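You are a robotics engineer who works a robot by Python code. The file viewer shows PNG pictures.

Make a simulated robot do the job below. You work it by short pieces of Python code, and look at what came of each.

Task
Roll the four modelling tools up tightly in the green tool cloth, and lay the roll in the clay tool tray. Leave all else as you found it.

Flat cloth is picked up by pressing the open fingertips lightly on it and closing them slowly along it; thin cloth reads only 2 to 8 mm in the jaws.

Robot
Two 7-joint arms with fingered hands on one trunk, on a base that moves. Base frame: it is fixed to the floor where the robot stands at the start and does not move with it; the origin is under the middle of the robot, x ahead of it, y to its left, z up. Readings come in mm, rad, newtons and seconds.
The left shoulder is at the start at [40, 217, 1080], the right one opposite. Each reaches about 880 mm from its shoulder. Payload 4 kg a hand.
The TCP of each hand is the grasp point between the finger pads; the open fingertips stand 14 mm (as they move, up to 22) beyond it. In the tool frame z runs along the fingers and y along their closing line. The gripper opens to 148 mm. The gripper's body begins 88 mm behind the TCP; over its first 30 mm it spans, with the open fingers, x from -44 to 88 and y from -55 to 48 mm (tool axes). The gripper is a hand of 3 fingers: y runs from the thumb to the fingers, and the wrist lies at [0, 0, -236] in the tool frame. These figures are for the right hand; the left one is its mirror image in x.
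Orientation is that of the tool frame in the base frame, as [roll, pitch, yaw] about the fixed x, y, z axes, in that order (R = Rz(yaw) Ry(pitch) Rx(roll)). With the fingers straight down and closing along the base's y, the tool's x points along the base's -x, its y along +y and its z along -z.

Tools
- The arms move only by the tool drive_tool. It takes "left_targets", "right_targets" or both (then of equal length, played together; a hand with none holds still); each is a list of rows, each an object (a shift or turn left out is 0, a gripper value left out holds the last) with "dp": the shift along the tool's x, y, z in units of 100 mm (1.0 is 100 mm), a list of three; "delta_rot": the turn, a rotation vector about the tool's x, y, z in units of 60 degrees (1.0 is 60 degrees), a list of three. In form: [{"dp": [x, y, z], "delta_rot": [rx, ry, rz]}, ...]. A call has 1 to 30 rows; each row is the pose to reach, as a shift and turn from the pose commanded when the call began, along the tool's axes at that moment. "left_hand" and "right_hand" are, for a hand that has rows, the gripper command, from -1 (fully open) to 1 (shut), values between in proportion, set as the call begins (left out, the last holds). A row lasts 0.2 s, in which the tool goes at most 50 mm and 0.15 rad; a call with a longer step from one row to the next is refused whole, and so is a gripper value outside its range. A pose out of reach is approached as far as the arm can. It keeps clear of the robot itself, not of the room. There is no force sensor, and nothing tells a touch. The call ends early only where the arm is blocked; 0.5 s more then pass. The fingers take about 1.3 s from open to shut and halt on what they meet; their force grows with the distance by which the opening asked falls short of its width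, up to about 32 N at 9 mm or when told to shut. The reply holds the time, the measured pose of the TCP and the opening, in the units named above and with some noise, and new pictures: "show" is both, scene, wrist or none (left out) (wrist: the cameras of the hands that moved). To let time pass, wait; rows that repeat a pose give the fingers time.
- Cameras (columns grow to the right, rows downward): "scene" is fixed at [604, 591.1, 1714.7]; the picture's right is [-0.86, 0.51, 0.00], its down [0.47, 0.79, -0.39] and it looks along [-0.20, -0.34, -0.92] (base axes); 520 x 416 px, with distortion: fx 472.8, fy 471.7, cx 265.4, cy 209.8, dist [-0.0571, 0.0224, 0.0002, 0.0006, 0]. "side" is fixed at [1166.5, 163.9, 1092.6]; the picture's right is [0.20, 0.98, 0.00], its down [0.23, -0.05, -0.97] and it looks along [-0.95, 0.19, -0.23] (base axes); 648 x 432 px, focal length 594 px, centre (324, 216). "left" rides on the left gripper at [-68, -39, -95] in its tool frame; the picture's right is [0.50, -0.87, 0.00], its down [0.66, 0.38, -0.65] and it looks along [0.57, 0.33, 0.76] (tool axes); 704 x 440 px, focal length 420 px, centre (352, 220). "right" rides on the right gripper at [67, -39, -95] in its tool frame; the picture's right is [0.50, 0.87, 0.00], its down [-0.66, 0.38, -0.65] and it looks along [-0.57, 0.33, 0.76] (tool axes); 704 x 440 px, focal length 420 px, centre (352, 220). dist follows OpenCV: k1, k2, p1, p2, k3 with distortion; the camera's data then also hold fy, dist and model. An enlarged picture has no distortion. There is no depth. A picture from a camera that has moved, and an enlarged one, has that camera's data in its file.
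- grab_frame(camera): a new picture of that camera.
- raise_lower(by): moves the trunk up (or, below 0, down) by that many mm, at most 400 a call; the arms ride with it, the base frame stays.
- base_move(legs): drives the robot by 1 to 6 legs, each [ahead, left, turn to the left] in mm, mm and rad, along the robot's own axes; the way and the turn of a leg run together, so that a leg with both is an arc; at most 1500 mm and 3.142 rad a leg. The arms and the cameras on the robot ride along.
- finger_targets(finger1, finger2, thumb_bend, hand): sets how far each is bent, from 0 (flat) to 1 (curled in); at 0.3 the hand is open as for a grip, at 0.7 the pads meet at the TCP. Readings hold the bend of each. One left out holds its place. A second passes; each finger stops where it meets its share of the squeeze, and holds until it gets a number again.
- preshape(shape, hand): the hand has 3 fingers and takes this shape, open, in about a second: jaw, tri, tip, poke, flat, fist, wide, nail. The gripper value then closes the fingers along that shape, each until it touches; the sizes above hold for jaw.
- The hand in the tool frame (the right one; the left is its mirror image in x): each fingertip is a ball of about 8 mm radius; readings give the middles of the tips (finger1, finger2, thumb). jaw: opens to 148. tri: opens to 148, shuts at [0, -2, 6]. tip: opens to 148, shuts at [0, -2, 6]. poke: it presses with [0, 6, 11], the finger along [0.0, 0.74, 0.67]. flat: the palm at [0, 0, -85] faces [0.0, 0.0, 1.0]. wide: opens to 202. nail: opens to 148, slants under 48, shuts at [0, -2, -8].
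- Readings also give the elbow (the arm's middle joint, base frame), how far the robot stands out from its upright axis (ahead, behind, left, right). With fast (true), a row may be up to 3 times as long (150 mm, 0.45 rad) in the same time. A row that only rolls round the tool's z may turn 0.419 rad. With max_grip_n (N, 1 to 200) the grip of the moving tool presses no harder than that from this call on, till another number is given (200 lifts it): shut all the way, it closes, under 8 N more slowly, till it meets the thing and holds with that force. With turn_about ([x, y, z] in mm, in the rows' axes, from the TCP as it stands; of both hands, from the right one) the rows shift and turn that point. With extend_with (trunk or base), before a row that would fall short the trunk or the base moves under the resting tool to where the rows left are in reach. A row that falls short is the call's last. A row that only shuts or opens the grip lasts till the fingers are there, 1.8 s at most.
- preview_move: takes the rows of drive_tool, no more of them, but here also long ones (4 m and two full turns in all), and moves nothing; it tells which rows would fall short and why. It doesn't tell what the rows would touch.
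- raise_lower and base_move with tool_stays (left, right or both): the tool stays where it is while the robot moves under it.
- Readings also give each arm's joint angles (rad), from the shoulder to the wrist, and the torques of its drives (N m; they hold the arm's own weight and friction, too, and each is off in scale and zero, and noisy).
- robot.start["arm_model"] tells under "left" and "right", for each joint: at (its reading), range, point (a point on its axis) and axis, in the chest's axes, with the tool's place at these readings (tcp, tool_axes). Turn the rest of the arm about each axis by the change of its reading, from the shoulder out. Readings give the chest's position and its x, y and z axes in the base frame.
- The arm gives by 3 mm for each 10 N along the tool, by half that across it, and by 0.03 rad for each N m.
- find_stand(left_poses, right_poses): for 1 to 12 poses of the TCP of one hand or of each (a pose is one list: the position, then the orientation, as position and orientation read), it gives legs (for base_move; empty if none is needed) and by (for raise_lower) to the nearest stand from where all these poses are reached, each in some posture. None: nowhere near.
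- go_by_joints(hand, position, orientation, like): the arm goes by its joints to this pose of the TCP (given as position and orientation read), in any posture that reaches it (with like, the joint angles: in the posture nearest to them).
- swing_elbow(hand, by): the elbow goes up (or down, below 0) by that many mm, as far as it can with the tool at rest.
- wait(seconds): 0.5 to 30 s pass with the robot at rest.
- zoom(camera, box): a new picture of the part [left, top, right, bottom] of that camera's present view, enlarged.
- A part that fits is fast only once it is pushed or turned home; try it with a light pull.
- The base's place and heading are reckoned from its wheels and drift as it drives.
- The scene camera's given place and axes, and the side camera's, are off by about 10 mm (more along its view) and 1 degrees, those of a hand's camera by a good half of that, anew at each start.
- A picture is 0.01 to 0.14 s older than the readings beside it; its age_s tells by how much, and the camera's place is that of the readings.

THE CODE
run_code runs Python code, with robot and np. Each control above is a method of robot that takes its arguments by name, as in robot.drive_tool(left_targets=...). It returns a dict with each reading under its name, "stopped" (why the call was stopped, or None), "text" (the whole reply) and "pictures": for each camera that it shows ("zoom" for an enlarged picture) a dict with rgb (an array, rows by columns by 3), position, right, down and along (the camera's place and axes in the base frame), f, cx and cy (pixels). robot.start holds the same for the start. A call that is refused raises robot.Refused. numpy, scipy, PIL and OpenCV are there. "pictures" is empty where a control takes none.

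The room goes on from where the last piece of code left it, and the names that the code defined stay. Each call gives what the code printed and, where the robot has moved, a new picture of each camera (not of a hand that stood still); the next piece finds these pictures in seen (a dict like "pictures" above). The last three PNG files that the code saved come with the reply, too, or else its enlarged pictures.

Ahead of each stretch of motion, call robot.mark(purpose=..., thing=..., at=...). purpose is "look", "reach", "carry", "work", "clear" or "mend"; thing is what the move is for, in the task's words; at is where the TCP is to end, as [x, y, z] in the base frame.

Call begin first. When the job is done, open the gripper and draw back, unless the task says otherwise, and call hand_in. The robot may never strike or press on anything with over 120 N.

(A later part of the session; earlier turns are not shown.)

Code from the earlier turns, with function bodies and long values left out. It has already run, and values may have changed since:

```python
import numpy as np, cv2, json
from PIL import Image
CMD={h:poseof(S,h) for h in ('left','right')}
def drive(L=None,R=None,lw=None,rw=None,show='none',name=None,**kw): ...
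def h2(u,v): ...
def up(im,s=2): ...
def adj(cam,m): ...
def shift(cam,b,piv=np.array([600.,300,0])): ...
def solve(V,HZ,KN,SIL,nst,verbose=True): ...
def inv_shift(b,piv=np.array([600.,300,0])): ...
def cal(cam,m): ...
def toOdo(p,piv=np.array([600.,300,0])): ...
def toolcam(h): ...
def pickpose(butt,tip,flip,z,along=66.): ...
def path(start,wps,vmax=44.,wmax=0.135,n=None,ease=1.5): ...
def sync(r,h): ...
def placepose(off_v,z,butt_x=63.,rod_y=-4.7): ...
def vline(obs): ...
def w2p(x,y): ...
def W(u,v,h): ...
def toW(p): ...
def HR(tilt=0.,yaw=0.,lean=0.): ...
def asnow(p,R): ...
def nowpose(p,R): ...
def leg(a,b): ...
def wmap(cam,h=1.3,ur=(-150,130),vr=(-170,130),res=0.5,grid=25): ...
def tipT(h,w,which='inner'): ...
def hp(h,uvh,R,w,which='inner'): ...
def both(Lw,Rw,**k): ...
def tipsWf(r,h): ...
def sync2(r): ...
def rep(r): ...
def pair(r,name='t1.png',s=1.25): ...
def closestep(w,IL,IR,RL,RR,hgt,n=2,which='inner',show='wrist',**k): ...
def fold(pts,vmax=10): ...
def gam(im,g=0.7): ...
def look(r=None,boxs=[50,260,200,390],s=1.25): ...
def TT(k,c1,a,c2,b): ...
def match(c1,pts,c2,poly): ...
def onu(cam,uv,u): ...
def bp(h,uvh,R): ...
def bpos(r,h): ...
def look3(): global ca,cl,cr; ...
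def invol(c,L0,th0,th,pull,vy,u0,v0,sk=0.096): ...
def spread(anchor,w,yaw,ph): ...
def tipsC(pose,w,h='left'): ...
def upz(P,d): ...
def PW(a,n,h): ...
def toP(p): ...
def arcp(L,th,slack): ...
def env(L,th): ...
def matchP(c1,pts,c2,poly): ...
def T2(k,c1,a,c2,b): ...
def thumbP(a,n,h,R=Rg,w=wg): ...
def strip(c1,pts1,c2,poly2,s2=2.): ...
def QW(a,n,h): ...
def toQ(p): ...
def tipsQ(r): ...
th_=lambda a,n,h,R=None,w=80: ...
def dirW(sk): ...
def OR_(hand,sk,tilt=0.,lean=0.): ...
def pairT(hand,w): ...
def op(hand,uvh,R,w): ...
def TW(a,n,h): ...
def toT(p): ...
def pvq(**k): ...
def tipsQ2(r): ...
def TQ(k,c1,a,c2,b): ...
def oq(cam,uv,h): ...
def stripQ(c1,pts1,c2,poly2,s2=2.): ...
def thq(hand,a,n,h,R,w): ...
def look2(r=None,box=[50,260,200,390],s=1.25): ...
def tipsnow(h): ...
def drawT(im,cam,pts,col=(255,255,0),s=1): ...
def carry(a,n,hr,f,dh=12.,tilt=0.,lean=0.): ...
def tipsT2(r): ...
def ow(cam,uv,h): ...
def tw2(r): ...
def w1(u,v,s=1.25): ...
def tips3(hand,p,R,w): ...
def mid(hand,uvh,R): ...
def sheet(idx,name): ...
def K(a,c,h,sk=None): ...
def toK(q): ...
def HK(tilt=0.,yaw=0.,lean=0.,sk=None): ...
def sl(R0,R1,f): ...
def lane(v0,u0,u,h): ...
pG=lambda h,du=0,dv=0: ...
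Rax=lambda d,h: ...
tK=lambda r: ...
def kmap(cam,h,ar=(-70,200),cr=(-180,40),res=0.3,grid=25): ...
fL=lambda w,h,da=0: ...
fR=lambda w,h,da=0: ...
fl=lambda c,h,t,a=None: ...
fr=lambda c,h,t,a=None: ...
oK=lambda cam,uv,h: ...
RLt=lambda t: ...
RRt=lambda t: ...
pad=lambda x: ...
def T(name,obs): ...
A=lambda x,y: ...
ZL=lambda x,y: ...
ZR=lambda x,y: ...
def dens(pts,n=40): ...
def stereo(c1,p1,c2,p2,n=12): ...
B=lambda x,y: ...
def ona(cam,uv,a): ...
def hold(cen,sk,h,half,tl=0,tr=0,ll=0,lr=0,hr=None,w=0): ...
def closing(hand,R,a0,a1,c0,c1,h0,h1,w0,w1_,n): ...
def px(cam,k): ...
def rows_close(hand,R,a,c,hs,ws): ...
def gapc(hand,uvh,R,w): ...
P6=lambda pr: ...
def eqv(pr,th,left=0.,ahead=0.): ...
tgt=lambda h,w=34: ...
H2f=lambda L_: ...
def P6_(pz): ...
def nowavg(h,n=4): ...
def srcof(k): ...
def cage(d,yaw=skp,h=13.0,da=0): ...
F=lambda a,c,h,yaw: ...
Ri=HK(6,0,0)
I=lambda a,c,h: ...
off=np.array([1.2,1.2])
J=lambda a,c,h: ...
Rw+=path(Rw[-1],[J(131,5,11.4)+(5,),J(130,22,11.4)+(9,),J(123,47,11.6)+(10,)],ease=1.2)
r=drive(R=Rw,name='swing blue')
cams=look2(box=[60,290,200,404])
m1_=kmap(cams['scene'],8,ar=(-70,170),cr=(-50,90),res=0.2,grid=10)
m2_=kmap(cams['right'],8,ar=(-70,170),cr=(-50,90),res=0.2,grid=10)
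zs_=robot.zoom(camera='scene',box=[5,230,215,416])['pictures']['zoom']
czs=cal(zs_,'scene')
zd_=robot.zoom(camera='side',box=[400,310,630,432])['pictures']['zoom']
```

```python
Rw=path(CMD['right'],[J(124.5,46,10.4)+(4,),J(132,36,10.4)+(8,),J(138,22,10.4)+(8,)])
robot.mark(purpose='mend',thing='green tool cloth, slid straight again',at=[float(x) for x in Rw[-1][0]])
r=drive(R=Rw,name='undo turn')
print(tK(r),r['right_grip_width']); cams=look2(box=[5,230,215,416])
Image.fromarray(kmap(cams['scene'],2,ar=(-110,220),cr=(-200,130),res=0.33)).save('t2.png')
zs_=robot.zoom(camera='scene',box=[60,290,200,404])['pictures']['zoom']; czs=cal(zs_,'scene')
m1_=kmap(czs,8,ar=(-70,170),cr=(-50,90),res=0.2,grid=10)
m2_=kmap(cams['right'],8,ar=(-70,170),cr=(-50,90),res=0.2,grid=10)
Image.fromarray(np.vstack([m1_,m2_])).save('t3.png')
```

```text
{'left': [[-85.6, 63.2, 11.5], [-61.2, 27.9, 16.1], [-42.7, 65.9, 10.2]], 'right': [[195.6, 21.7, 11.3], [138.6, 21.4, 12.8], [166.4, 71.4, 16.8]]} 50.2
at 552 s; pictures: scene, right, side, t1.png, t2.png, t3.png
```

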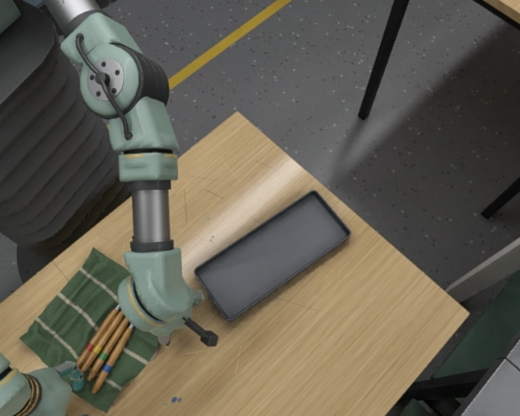

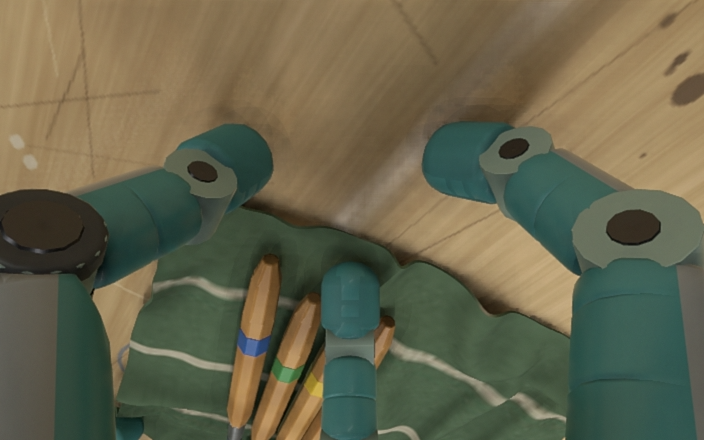

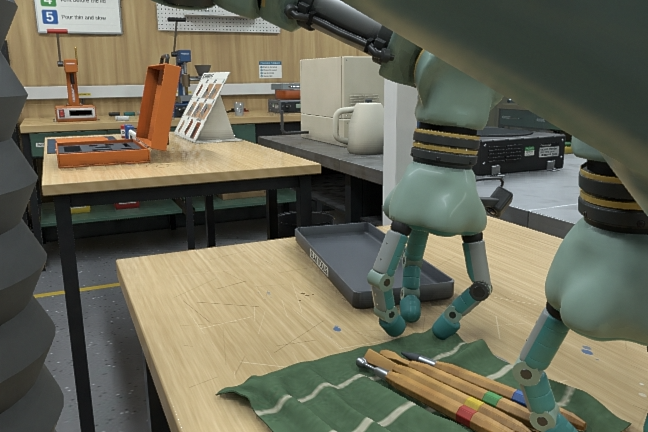

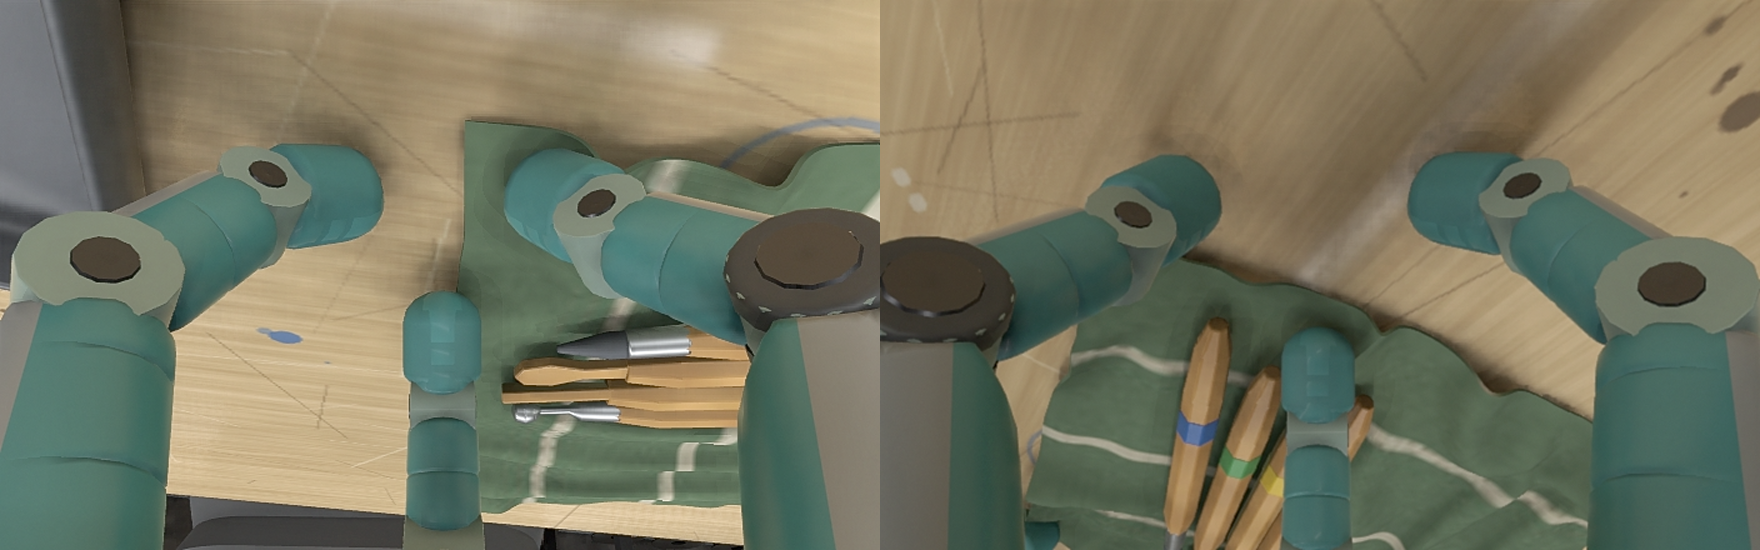

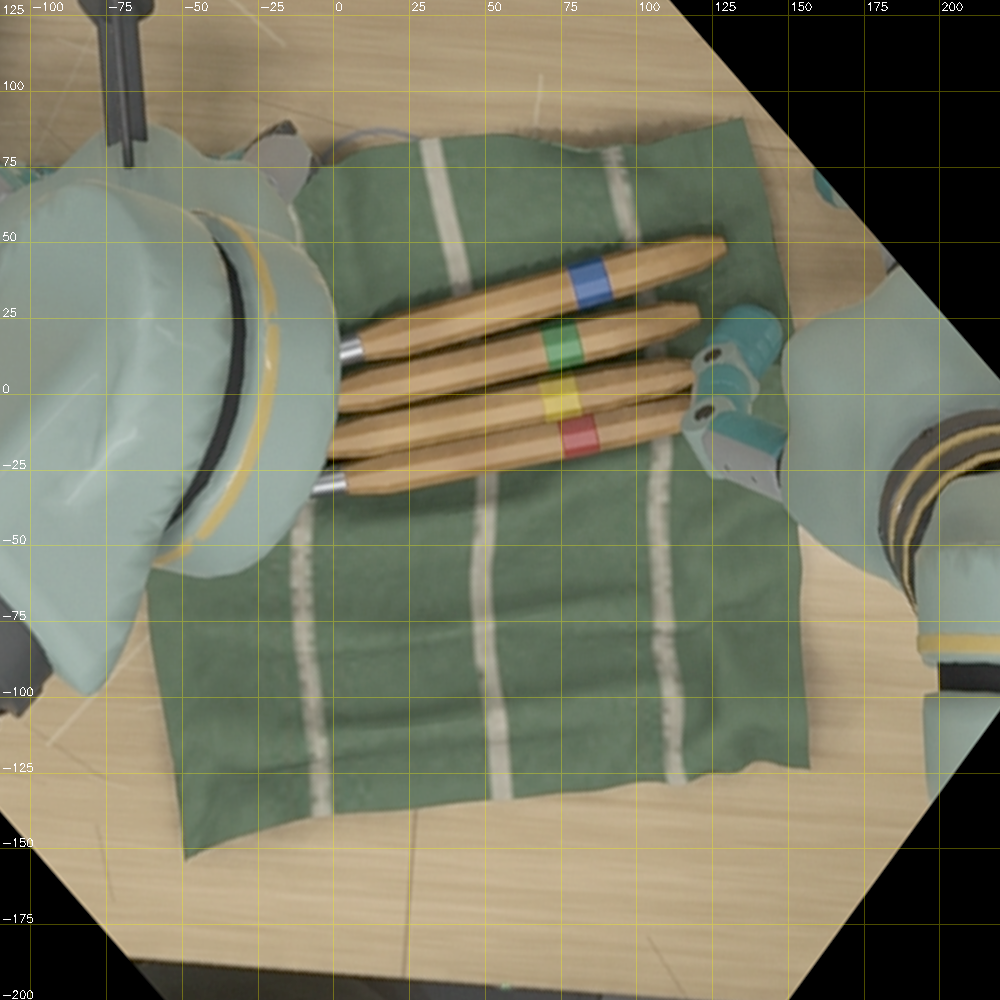

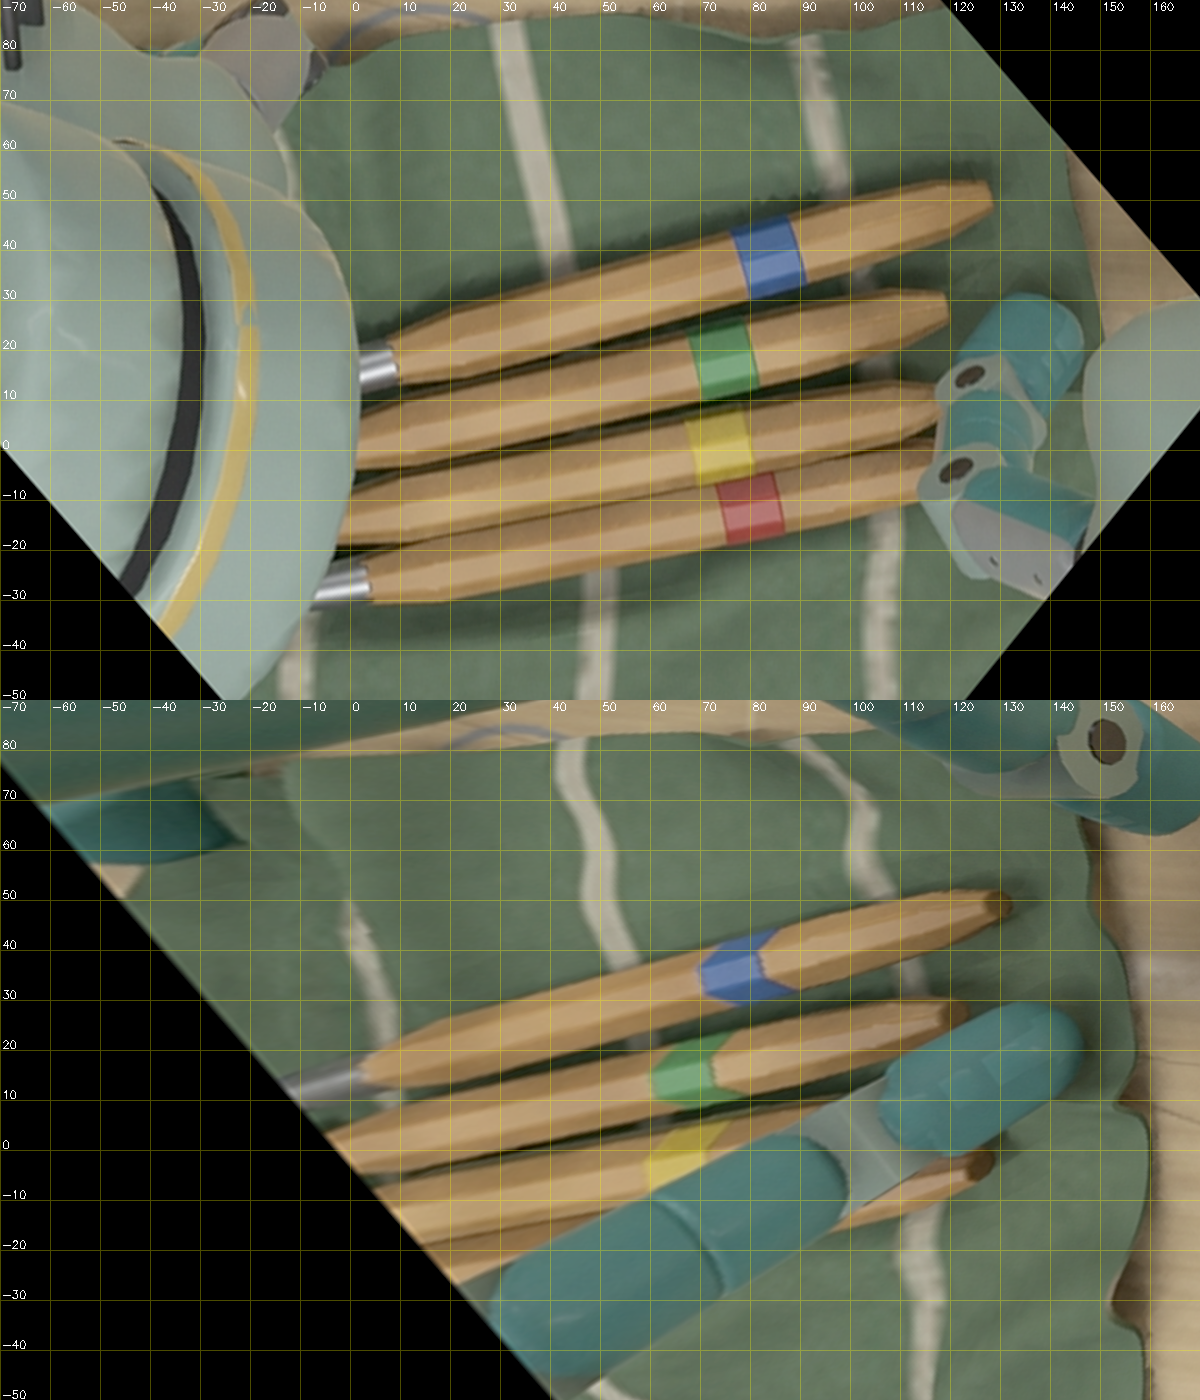

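```python
I=lambda a,c,h: hp('right',K(a,c,h),Ri,50,'inner')
Rw=path(CMD['right'],[I(137.5,24,17)+(5,),I(131,32,16)+(8,),I(128.5,35.5,12.7)+(5,),I(126,44,12.7)+(5,),I(119,44,13.2)+(6,),I(113.5,41,12.7)+(6,),I(115,20,12.6)+(6,)],ease=1.0)
print(len(Rw),pvq(R=Rw))
robot.mark(purpose='mend',thing='modelling tools: row squared, blue one freed',at=[float(x) for x in Rw[-1][0]])
r=drive(R=Rw,name='free blue')
print(tK(r),r['right_grip_width']); cams=look2(box=[5,230,215,416])
Image.fromarray(kmap(cams['scene'],2,ar=(-110,220),cr=(-200,130),res=0.33)).save('t2.png')
zs_=robot.zoom(camera='scene',box=[60,290,200,404])['pictures']['zoom']; czs=cal(zs_,'scene')
m1_=kmap(czs,8,ar=(-70,170),cr=(-50,90),res=0.2,grid=10)
m2_=kmap(cams['right'],8,ar=(-70,170),cr=(-50,90),res=0.2,grid=10)
Image.fromarray(np.vstack([m1_,m2_])).save('t3.png')
```

```text
13 every row is in reach
{'left': [[-85.5, 63.4, 11.6], [-61.0, 28.0, 16.2], [-42.6, 66.1, 10.3]], 'right': [[172.5, 18.8, 11.5], [115.1, 18.8, 12.0], [143.5, 68.6, 17.0]]} 50.4
at 555 s; pictures: scene, right, side, t1.png, t2.png, t3.png
```

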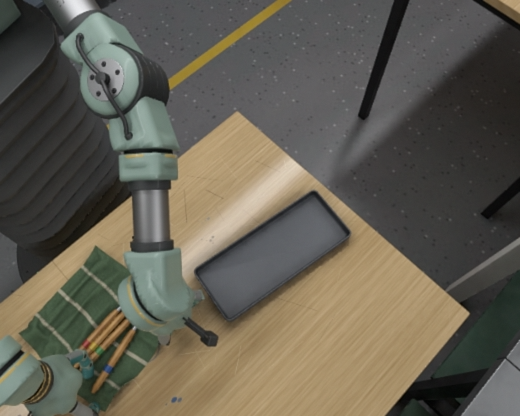

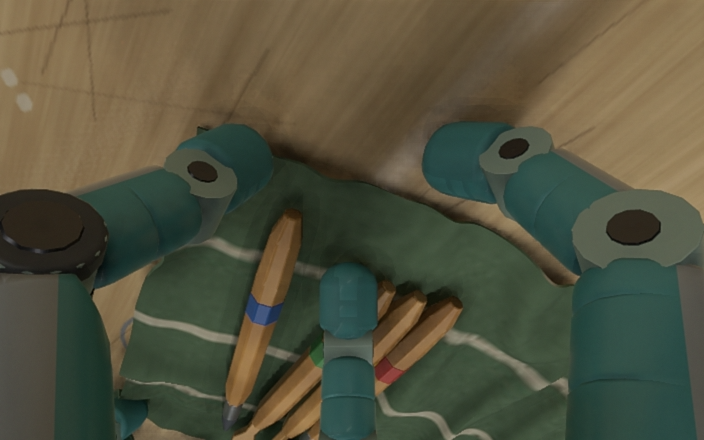

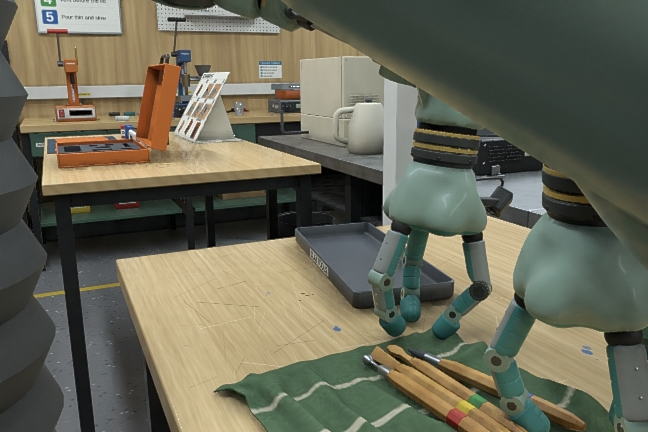

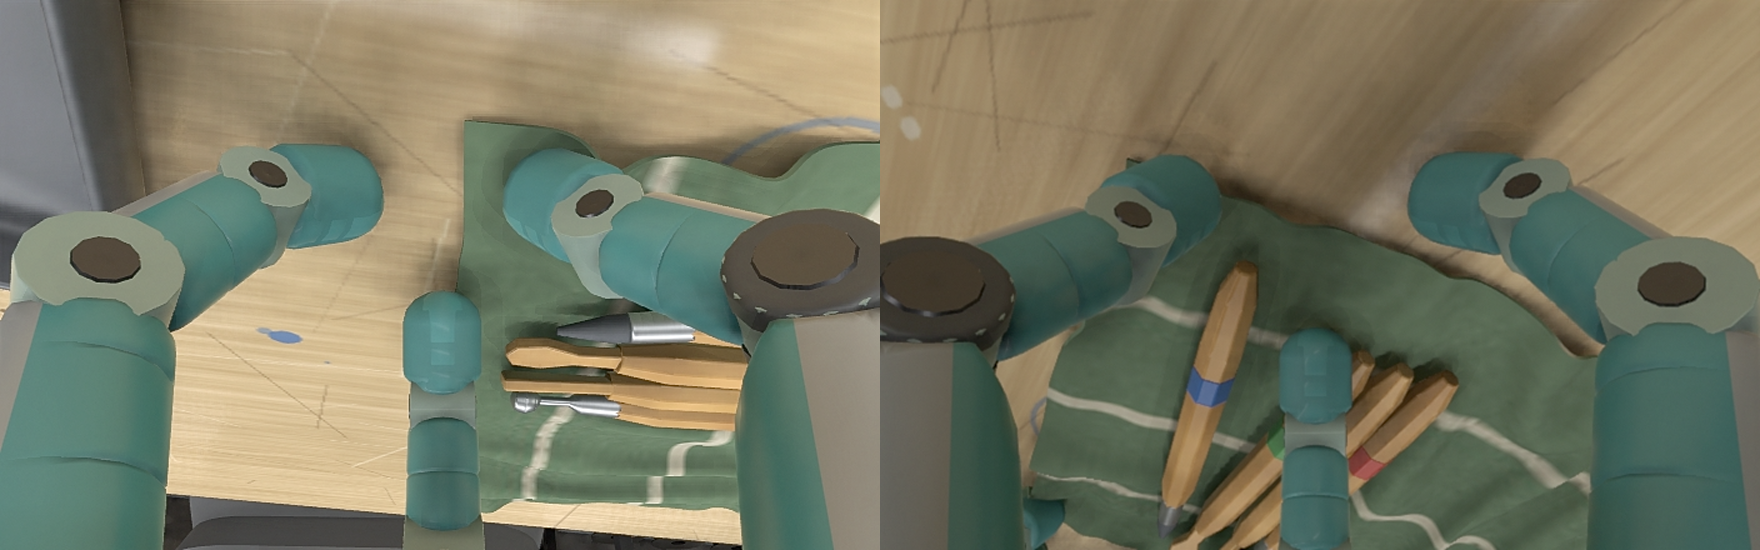

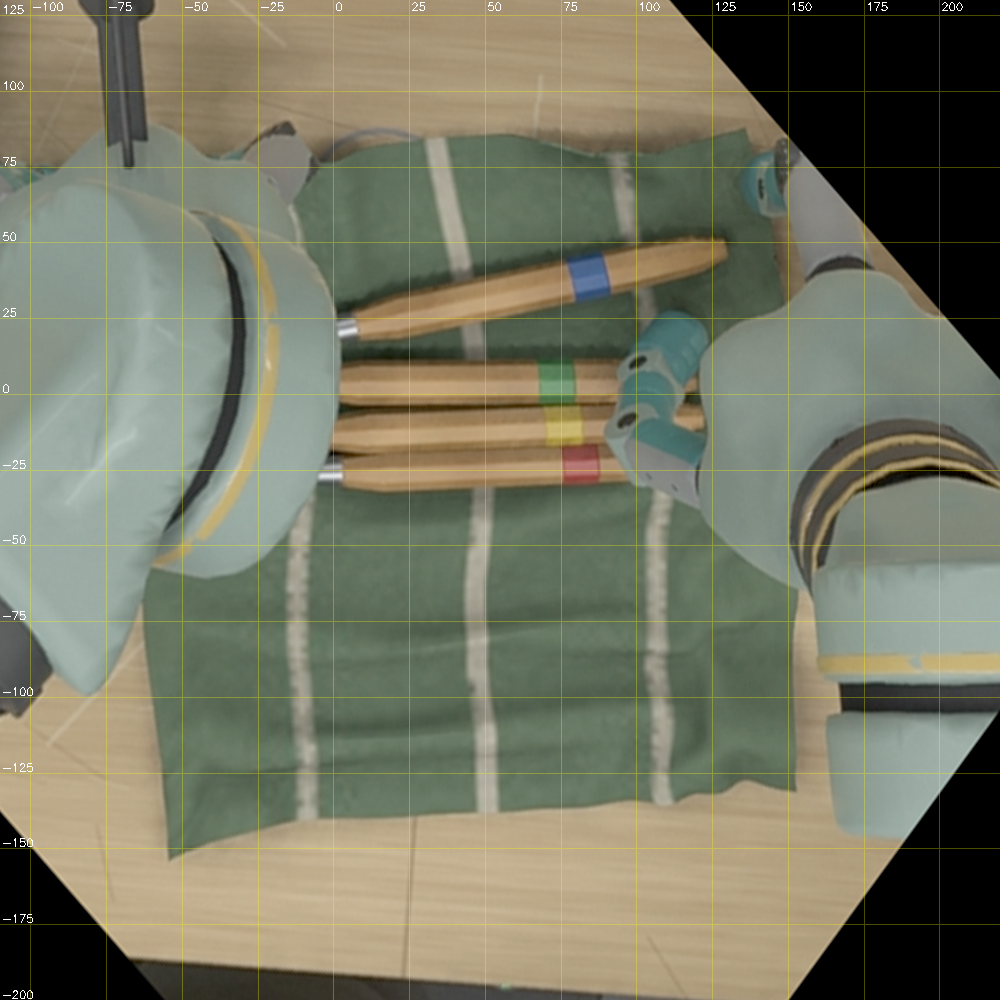

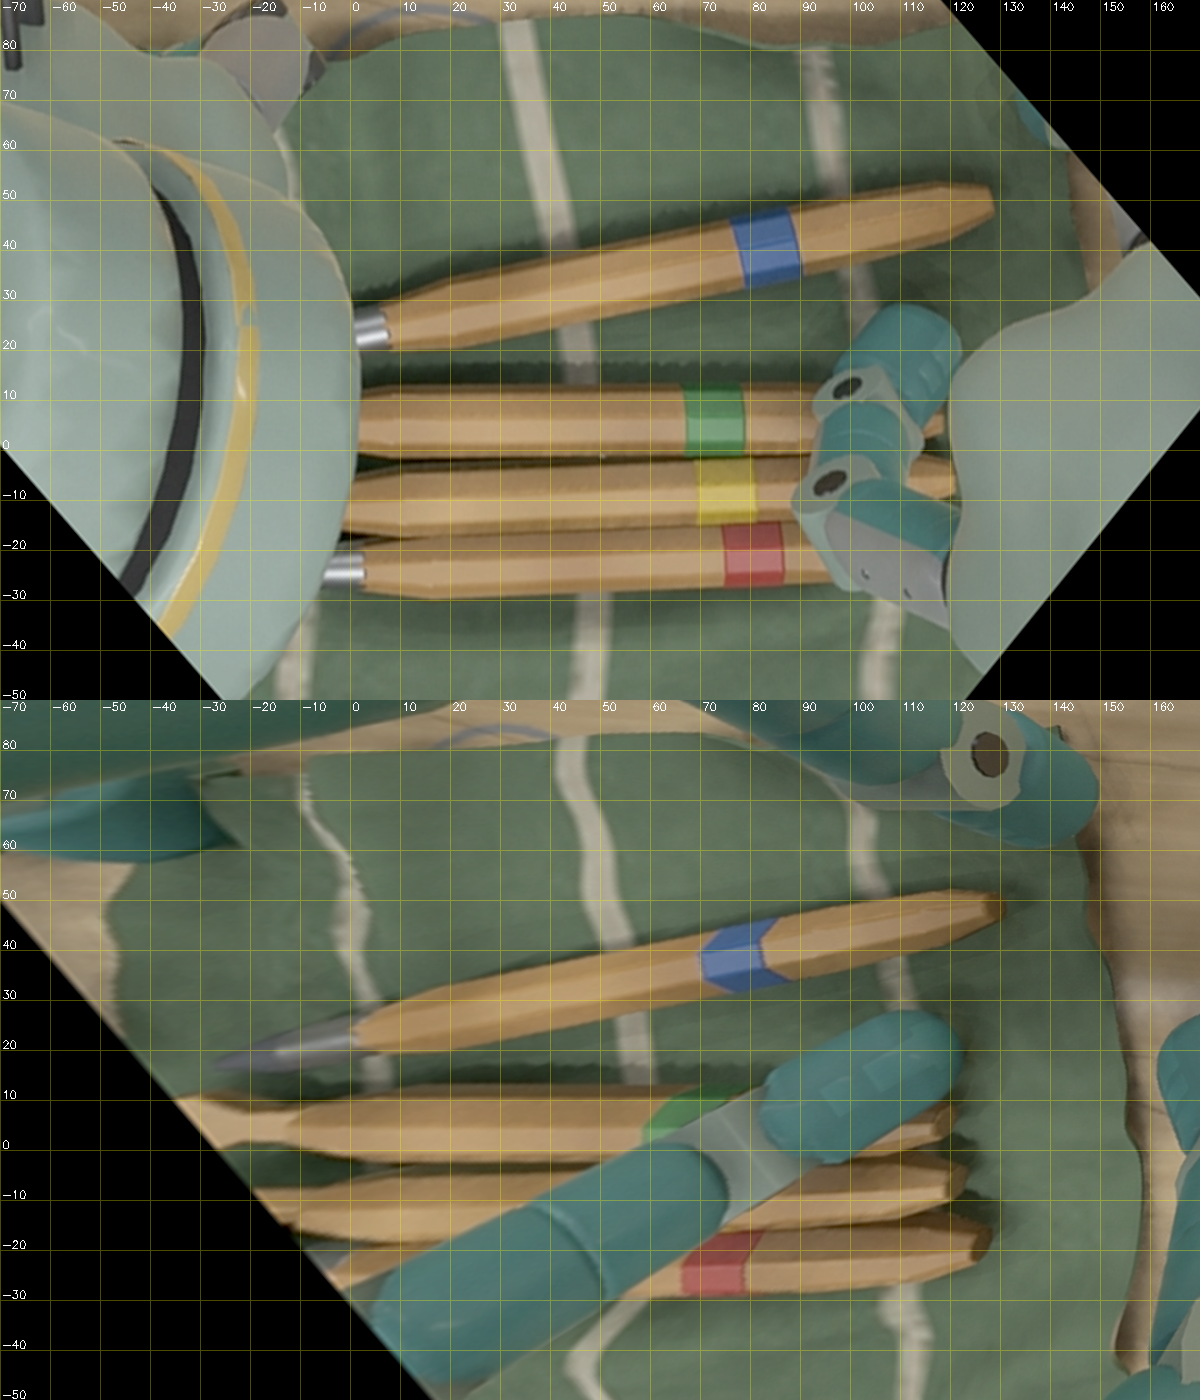

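```python
Rb=HK(0,11.4,0); wb=28; gB=(96,42.2)
G=lambda h: gapc('right',K(*gB,h),Rb,wb)
p0,R0=CMD['right']
robot.mark(purpose='reach',thing='blue modelling tool',at=[float(x) for x in G(11)[0]])
r=drive(R=[(p0+W(*K(0,1.5,6))-W(*K(0,0,0)),R0),(p0+W(*K(-2,3,17))-W(*K(0,0,0)),R0)],name='lift off row')
Rw=path(CMD['right'],[gapc('right',K(gB[0]+4,gB[1],31),Rb,wb),G(19)+(8,)],vmax=22)
r=drive(R=Rw,rw=wb,max_grip_n=200,name='over blue 3')
print(tK(r),r['right_grip_width']); print([toK(t).round(1).tolist() for t in tips3('right',*CMD['right'],wb)])
cams=look2(box=[60,290,200,404])
zd_=robot.zoom(camera='side',box=[420,320,630,432])['pictures']['zoom']; czd=cal(zd_,'side')
Image.fromarray(up(gam(zd_['rgb'],.8),2)).save('t2.png')
Image.fromarray(kmap(cams['right'],8,ar=(-40,170),cr=(-40,90),res=0.17,grid=10)).save('t3.png')
```

```text
{'left': [[-85.6, 63.2, 11.5], [-61.2, 27.9, 16.1], [-42.7, 65.9, 10.2]], 'right': [[118.3, 29.8, 16.8], [80.5, 23.0, 17.4], [93.2, 58.8, 17.1]]} 28.1
[[117.9, 29.8, 19.0], [80.5, 22.2, 19.0], [92.7, 58.3, 19.0]]
at 557 s; pictures: scene, right, side, t1.png, t2.png, t3.png
```

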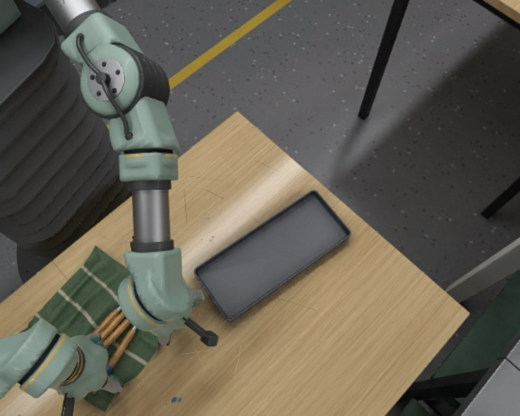

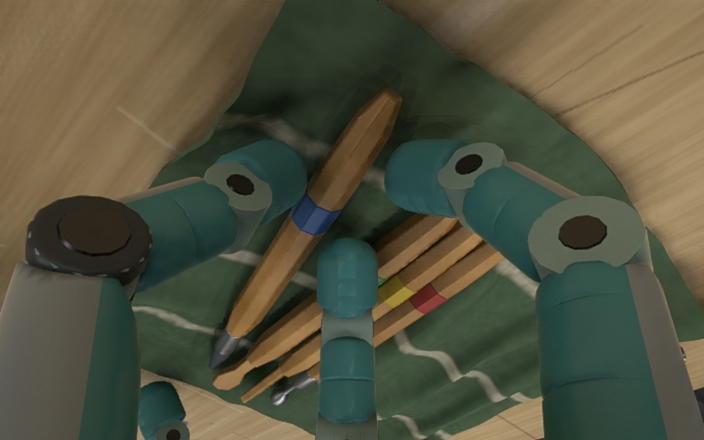

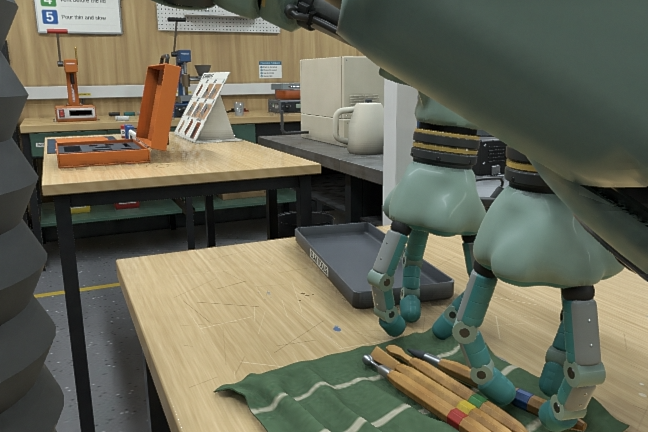

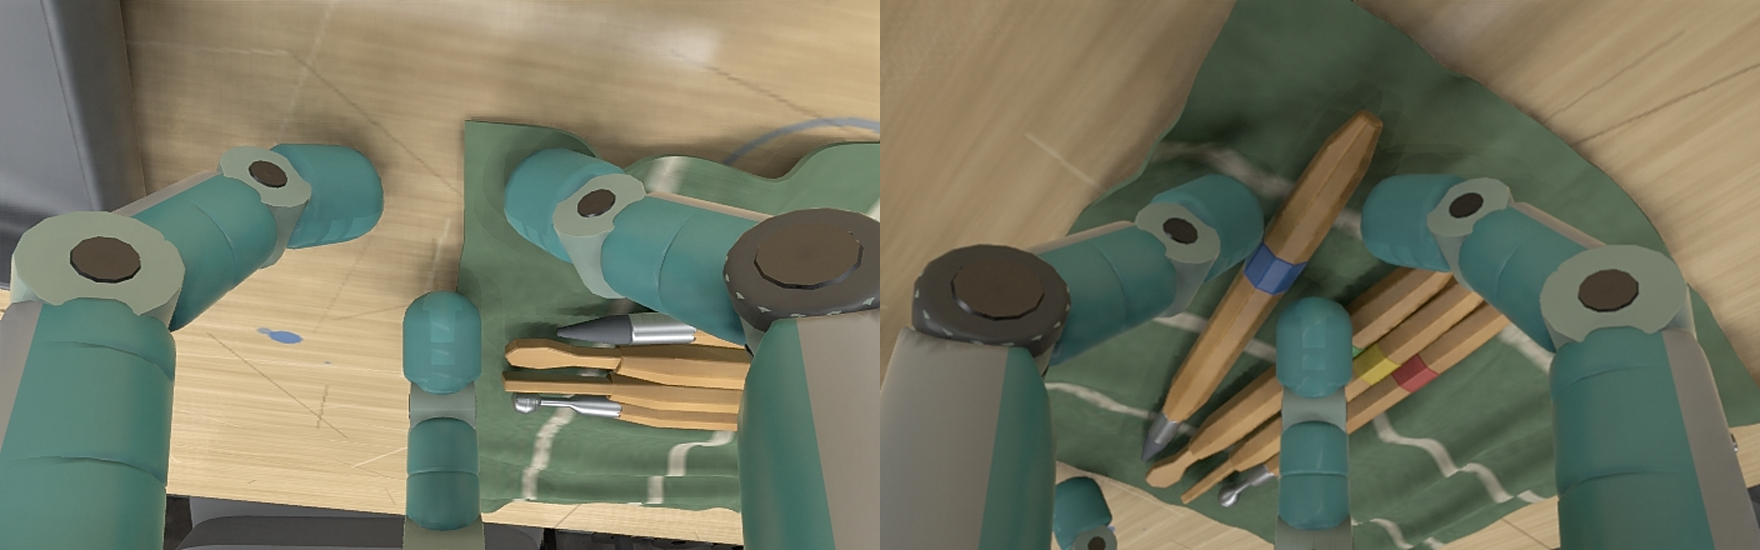

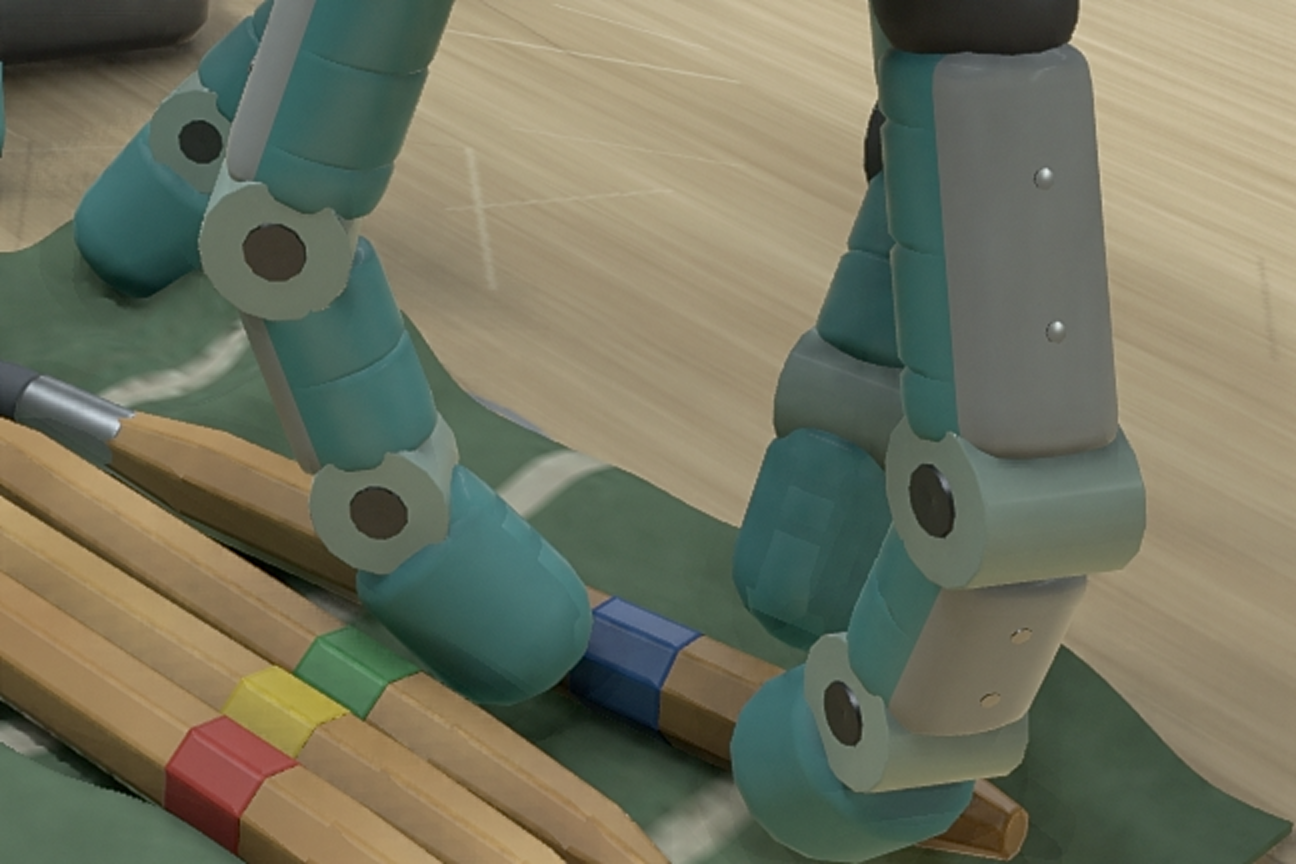

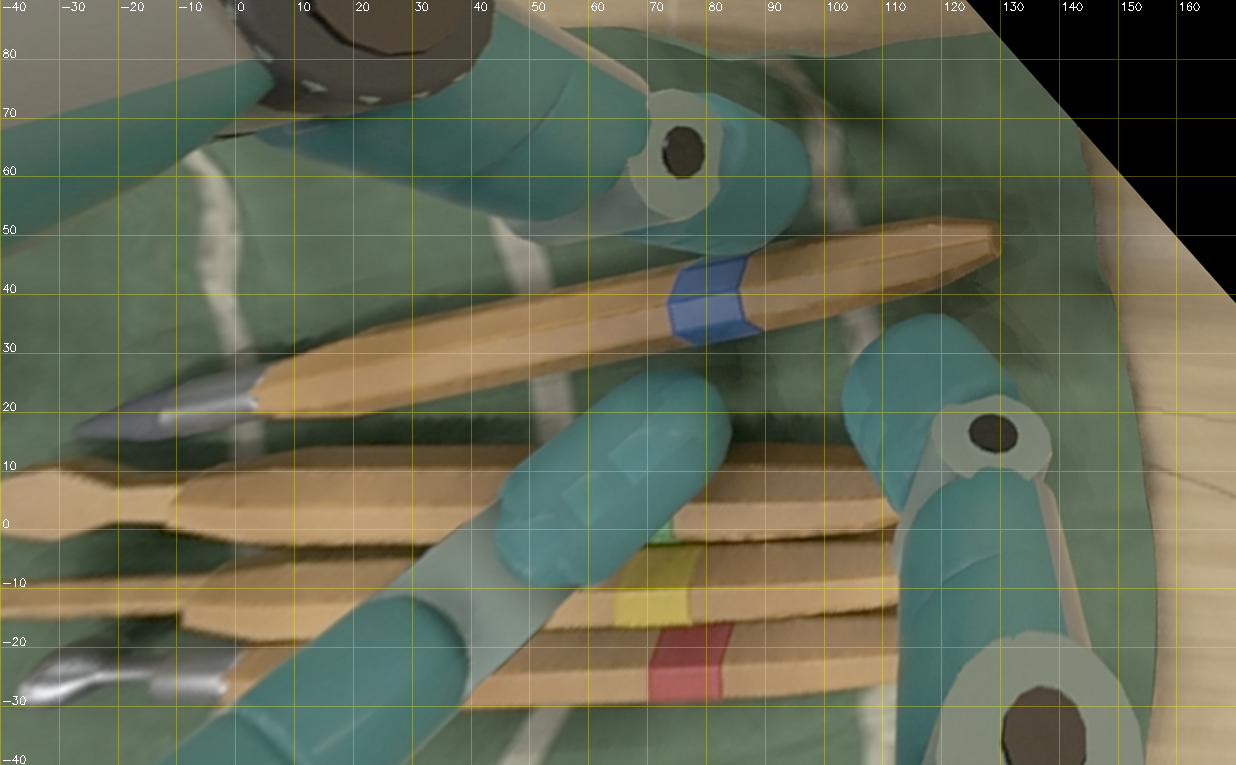

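```python
gB=(96,42.6)
q=G(11.8)
r=drive(R=path(CMD['right'],[q],vmax=6),name='at blue 3'); print(tK(r)['right'])
r=drive(R=[q]*4,rw=14,max_grip_n=10,name='close blue 3'); print(tK(r)['right'],r['right_grip_width'],r['right_fingertips'])
robot.mark(purpose='carry',thing='blue modelling tool, onto the row',at=[float(x) for x in W(*K(92,-1,28))])
r=drive(R=path(CMD['right'],[(q[0]+[0,0,8],Rb,5),(q[0]+np.array([0,0,24]),Rb,10)]),name='lift blue 3'); print(tK(r)['right'],r['right_grip_width'],r['right_fingertips'])
cams=look2(box=[60,290,200,404])
zd_=robot.zoom(camera='side',box=[350,290,600,432])['pictures']['zoom']; czd=cal(zd_,'side')
Image.fromarray(up(gam(zd_['rgb'],.8),2)).save('t3.png')
```

```text
[[117.5, 29.7, 11.8], [80.2, 21.9, 12.4], [92.3, 58.8, 12.1]]
[[104.4, 30.7, 15.0], [91.1, 28.4, 15.3], [93.7, 50.7, 13.4]] 14.3 [[6.5, 8.0, 2.9], [-7.0, 7.6, 2.6], [0.1, -13.7, 4.6]]
[[109.0, 31.6, 36.5], [87.2, 26.2, 37.0], [92.9, 51.6, 35.5]] 13.1 [[11.3, 7.7, 5.3], [-11.2, 8.5, 4.8], [-0.4, -15.1, 6.4]]
at 562 s; pictures: scene, right, side, t1.png, t2.png, t3.png
```

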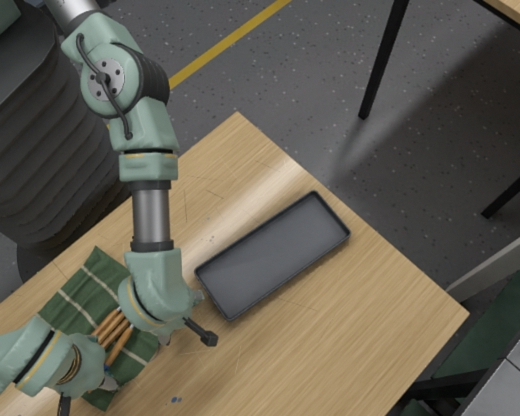

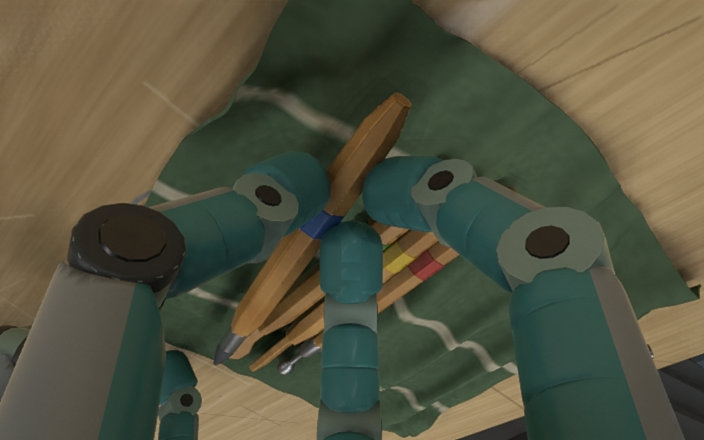

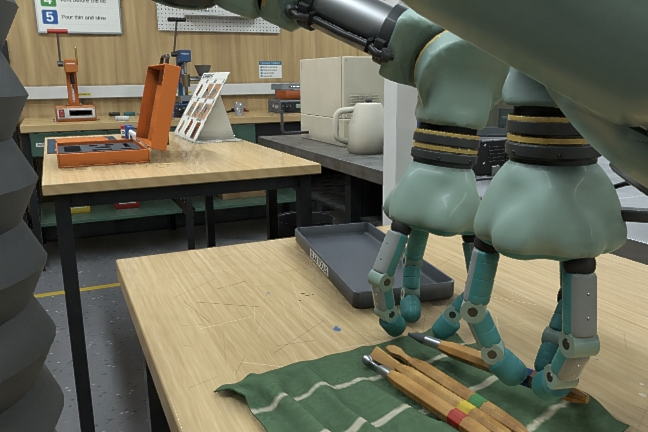

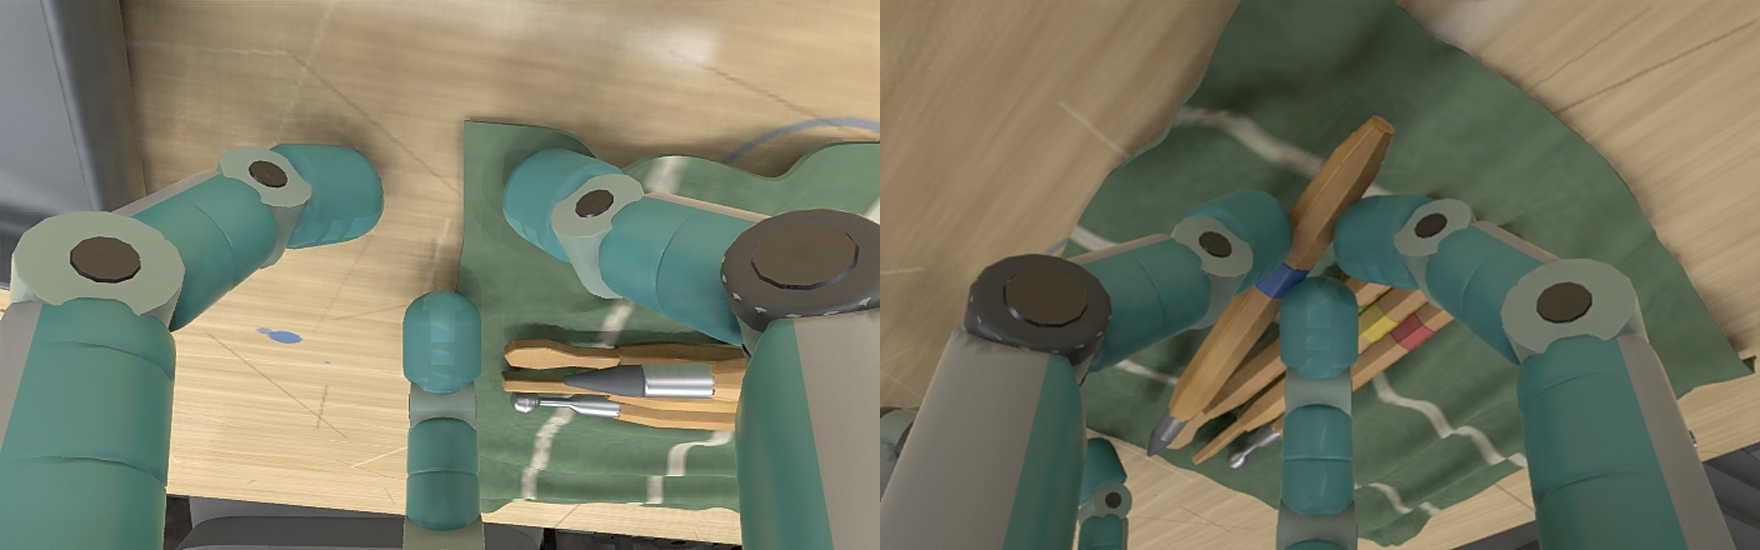

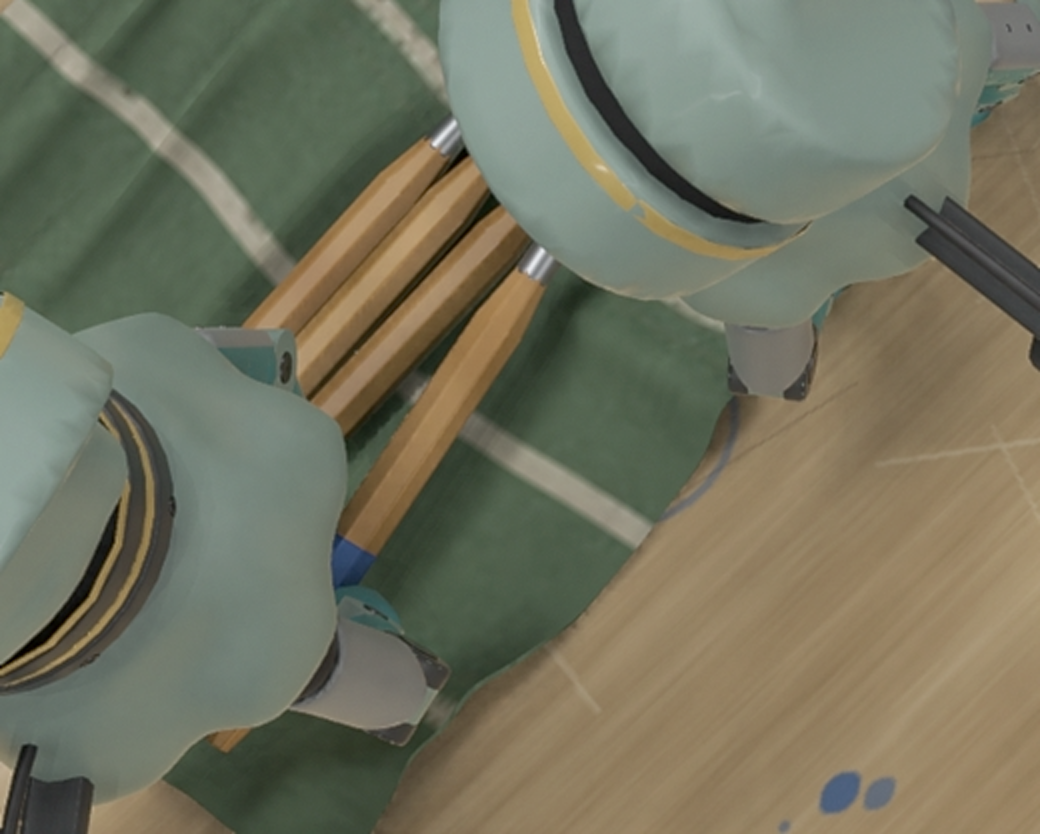

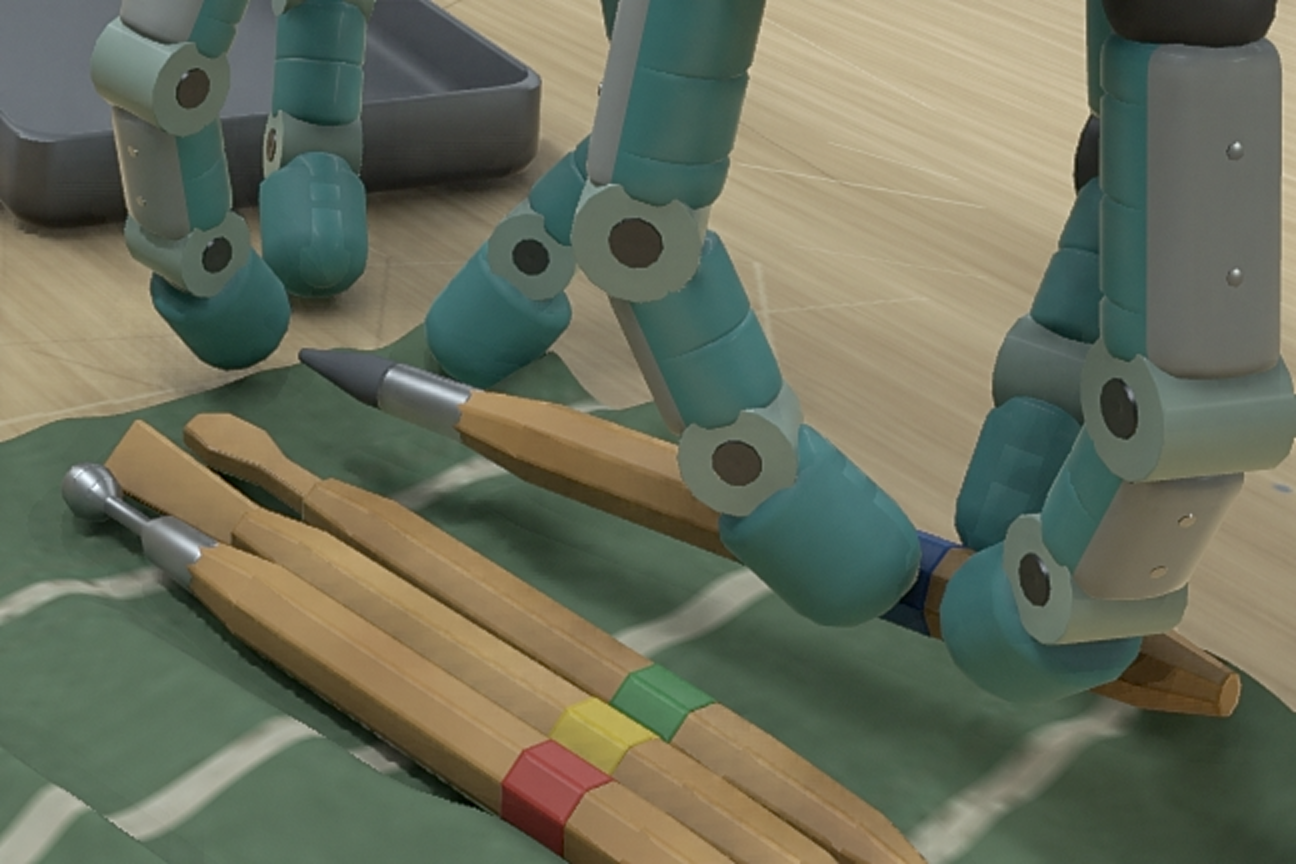

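```python
cR=cams['right']; cL=cams['left']; cS=cams['scene']
wR=lambda u,v: w1(u-880,v)
tipo=[(cR,wR(1150,453)),(czd,h2(302,355)),(cL,w1(565,380))]; buto=[(cR,wR(1382,125)),(czd,h2(1230,695)),(cS,h2(220,745))]
T('tip',tipo); T('butt',buto); T('tip RL',[tipo[0],tipo[2]]); T('butt RS',[buto[0],buto[2]]); T('butt R side',[buto[0],buto[1]])
T('ball',[(cR,wR(1232,492)),(czd,h2(88,492)),(cL,w1(525,404))])
T('red ferrule',[(cS,h2(436,147)),(czd,h2(205,565)),(cL,w1(620,409))])
print(toK(toW(CMD['right'][0])).round(1))
```

```text
tip [-26.8  15.9  23.2] [0.2 0.5 0.4]
butt [128.4  49.2  29.1] [1.1 0.1 1.1]
tip RL [-26.5  16.   23.1] [0.1 0.1]
butt RS [128.4  48.8  28. ] [1. 1.]
butt R side [129.   48.4  29.8] [0.1 0.1]
ball [-29.9 -26.1  13.3] [8.9 5.  4.4]
red ferrule [  3.2 -23.8   9.2] [0.8 1.  1.4]
[97.1 37.2 41.8]
at 562 s; pictures: none, as the robot has not moved
```

```python
p0,R0=CMD['right']
midrod=W(*K(51,32.3,26.2)); loc=R0.inv().apply(midrod-p0)
Rg3=HK(0,0.5,2.2)
PG=lambda a,c,h,R=Rg3:(W(*K(a,c,h))-R.apply(loc),R)
Rw=path(CMD['right'],[PG(49,20,33,sl(R0,Rg3,.45))+(16,),PG(45.5,-0.5,30)+(16,),PG(45.3,-2,23.5)+(6,)])
print(len(Rw),pvq(R=Rw))
r=drive(R=Rw,name='blue over groove 3'); print(tK(r)['right'],r['right_grip_width'],r['right_fingertips'])
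cams=look2(box=[60,290,200,404])
zd_=robot.zoom(camera='side',box=[340,310,560,432])['pictures']['zoom']; czd=cal(zd_,'side')
Image.fromarray(up(gam(zd_['rgb'],.8),2)).save('t3.png')
```

```text
6 every row is in reach
[[102.0, -14.8, 30.5], [79.5, -15.9, 31.9], [89.9, 7.8, 29.9]] 13.1 [[11.3, 7.7, 5.3], [-11.2, 8.5, 4.8], [-0.4, -15.1, 6.4]]
at 563 s; pictures: scene, right, side, t1.png, t2.png, t3.png
```

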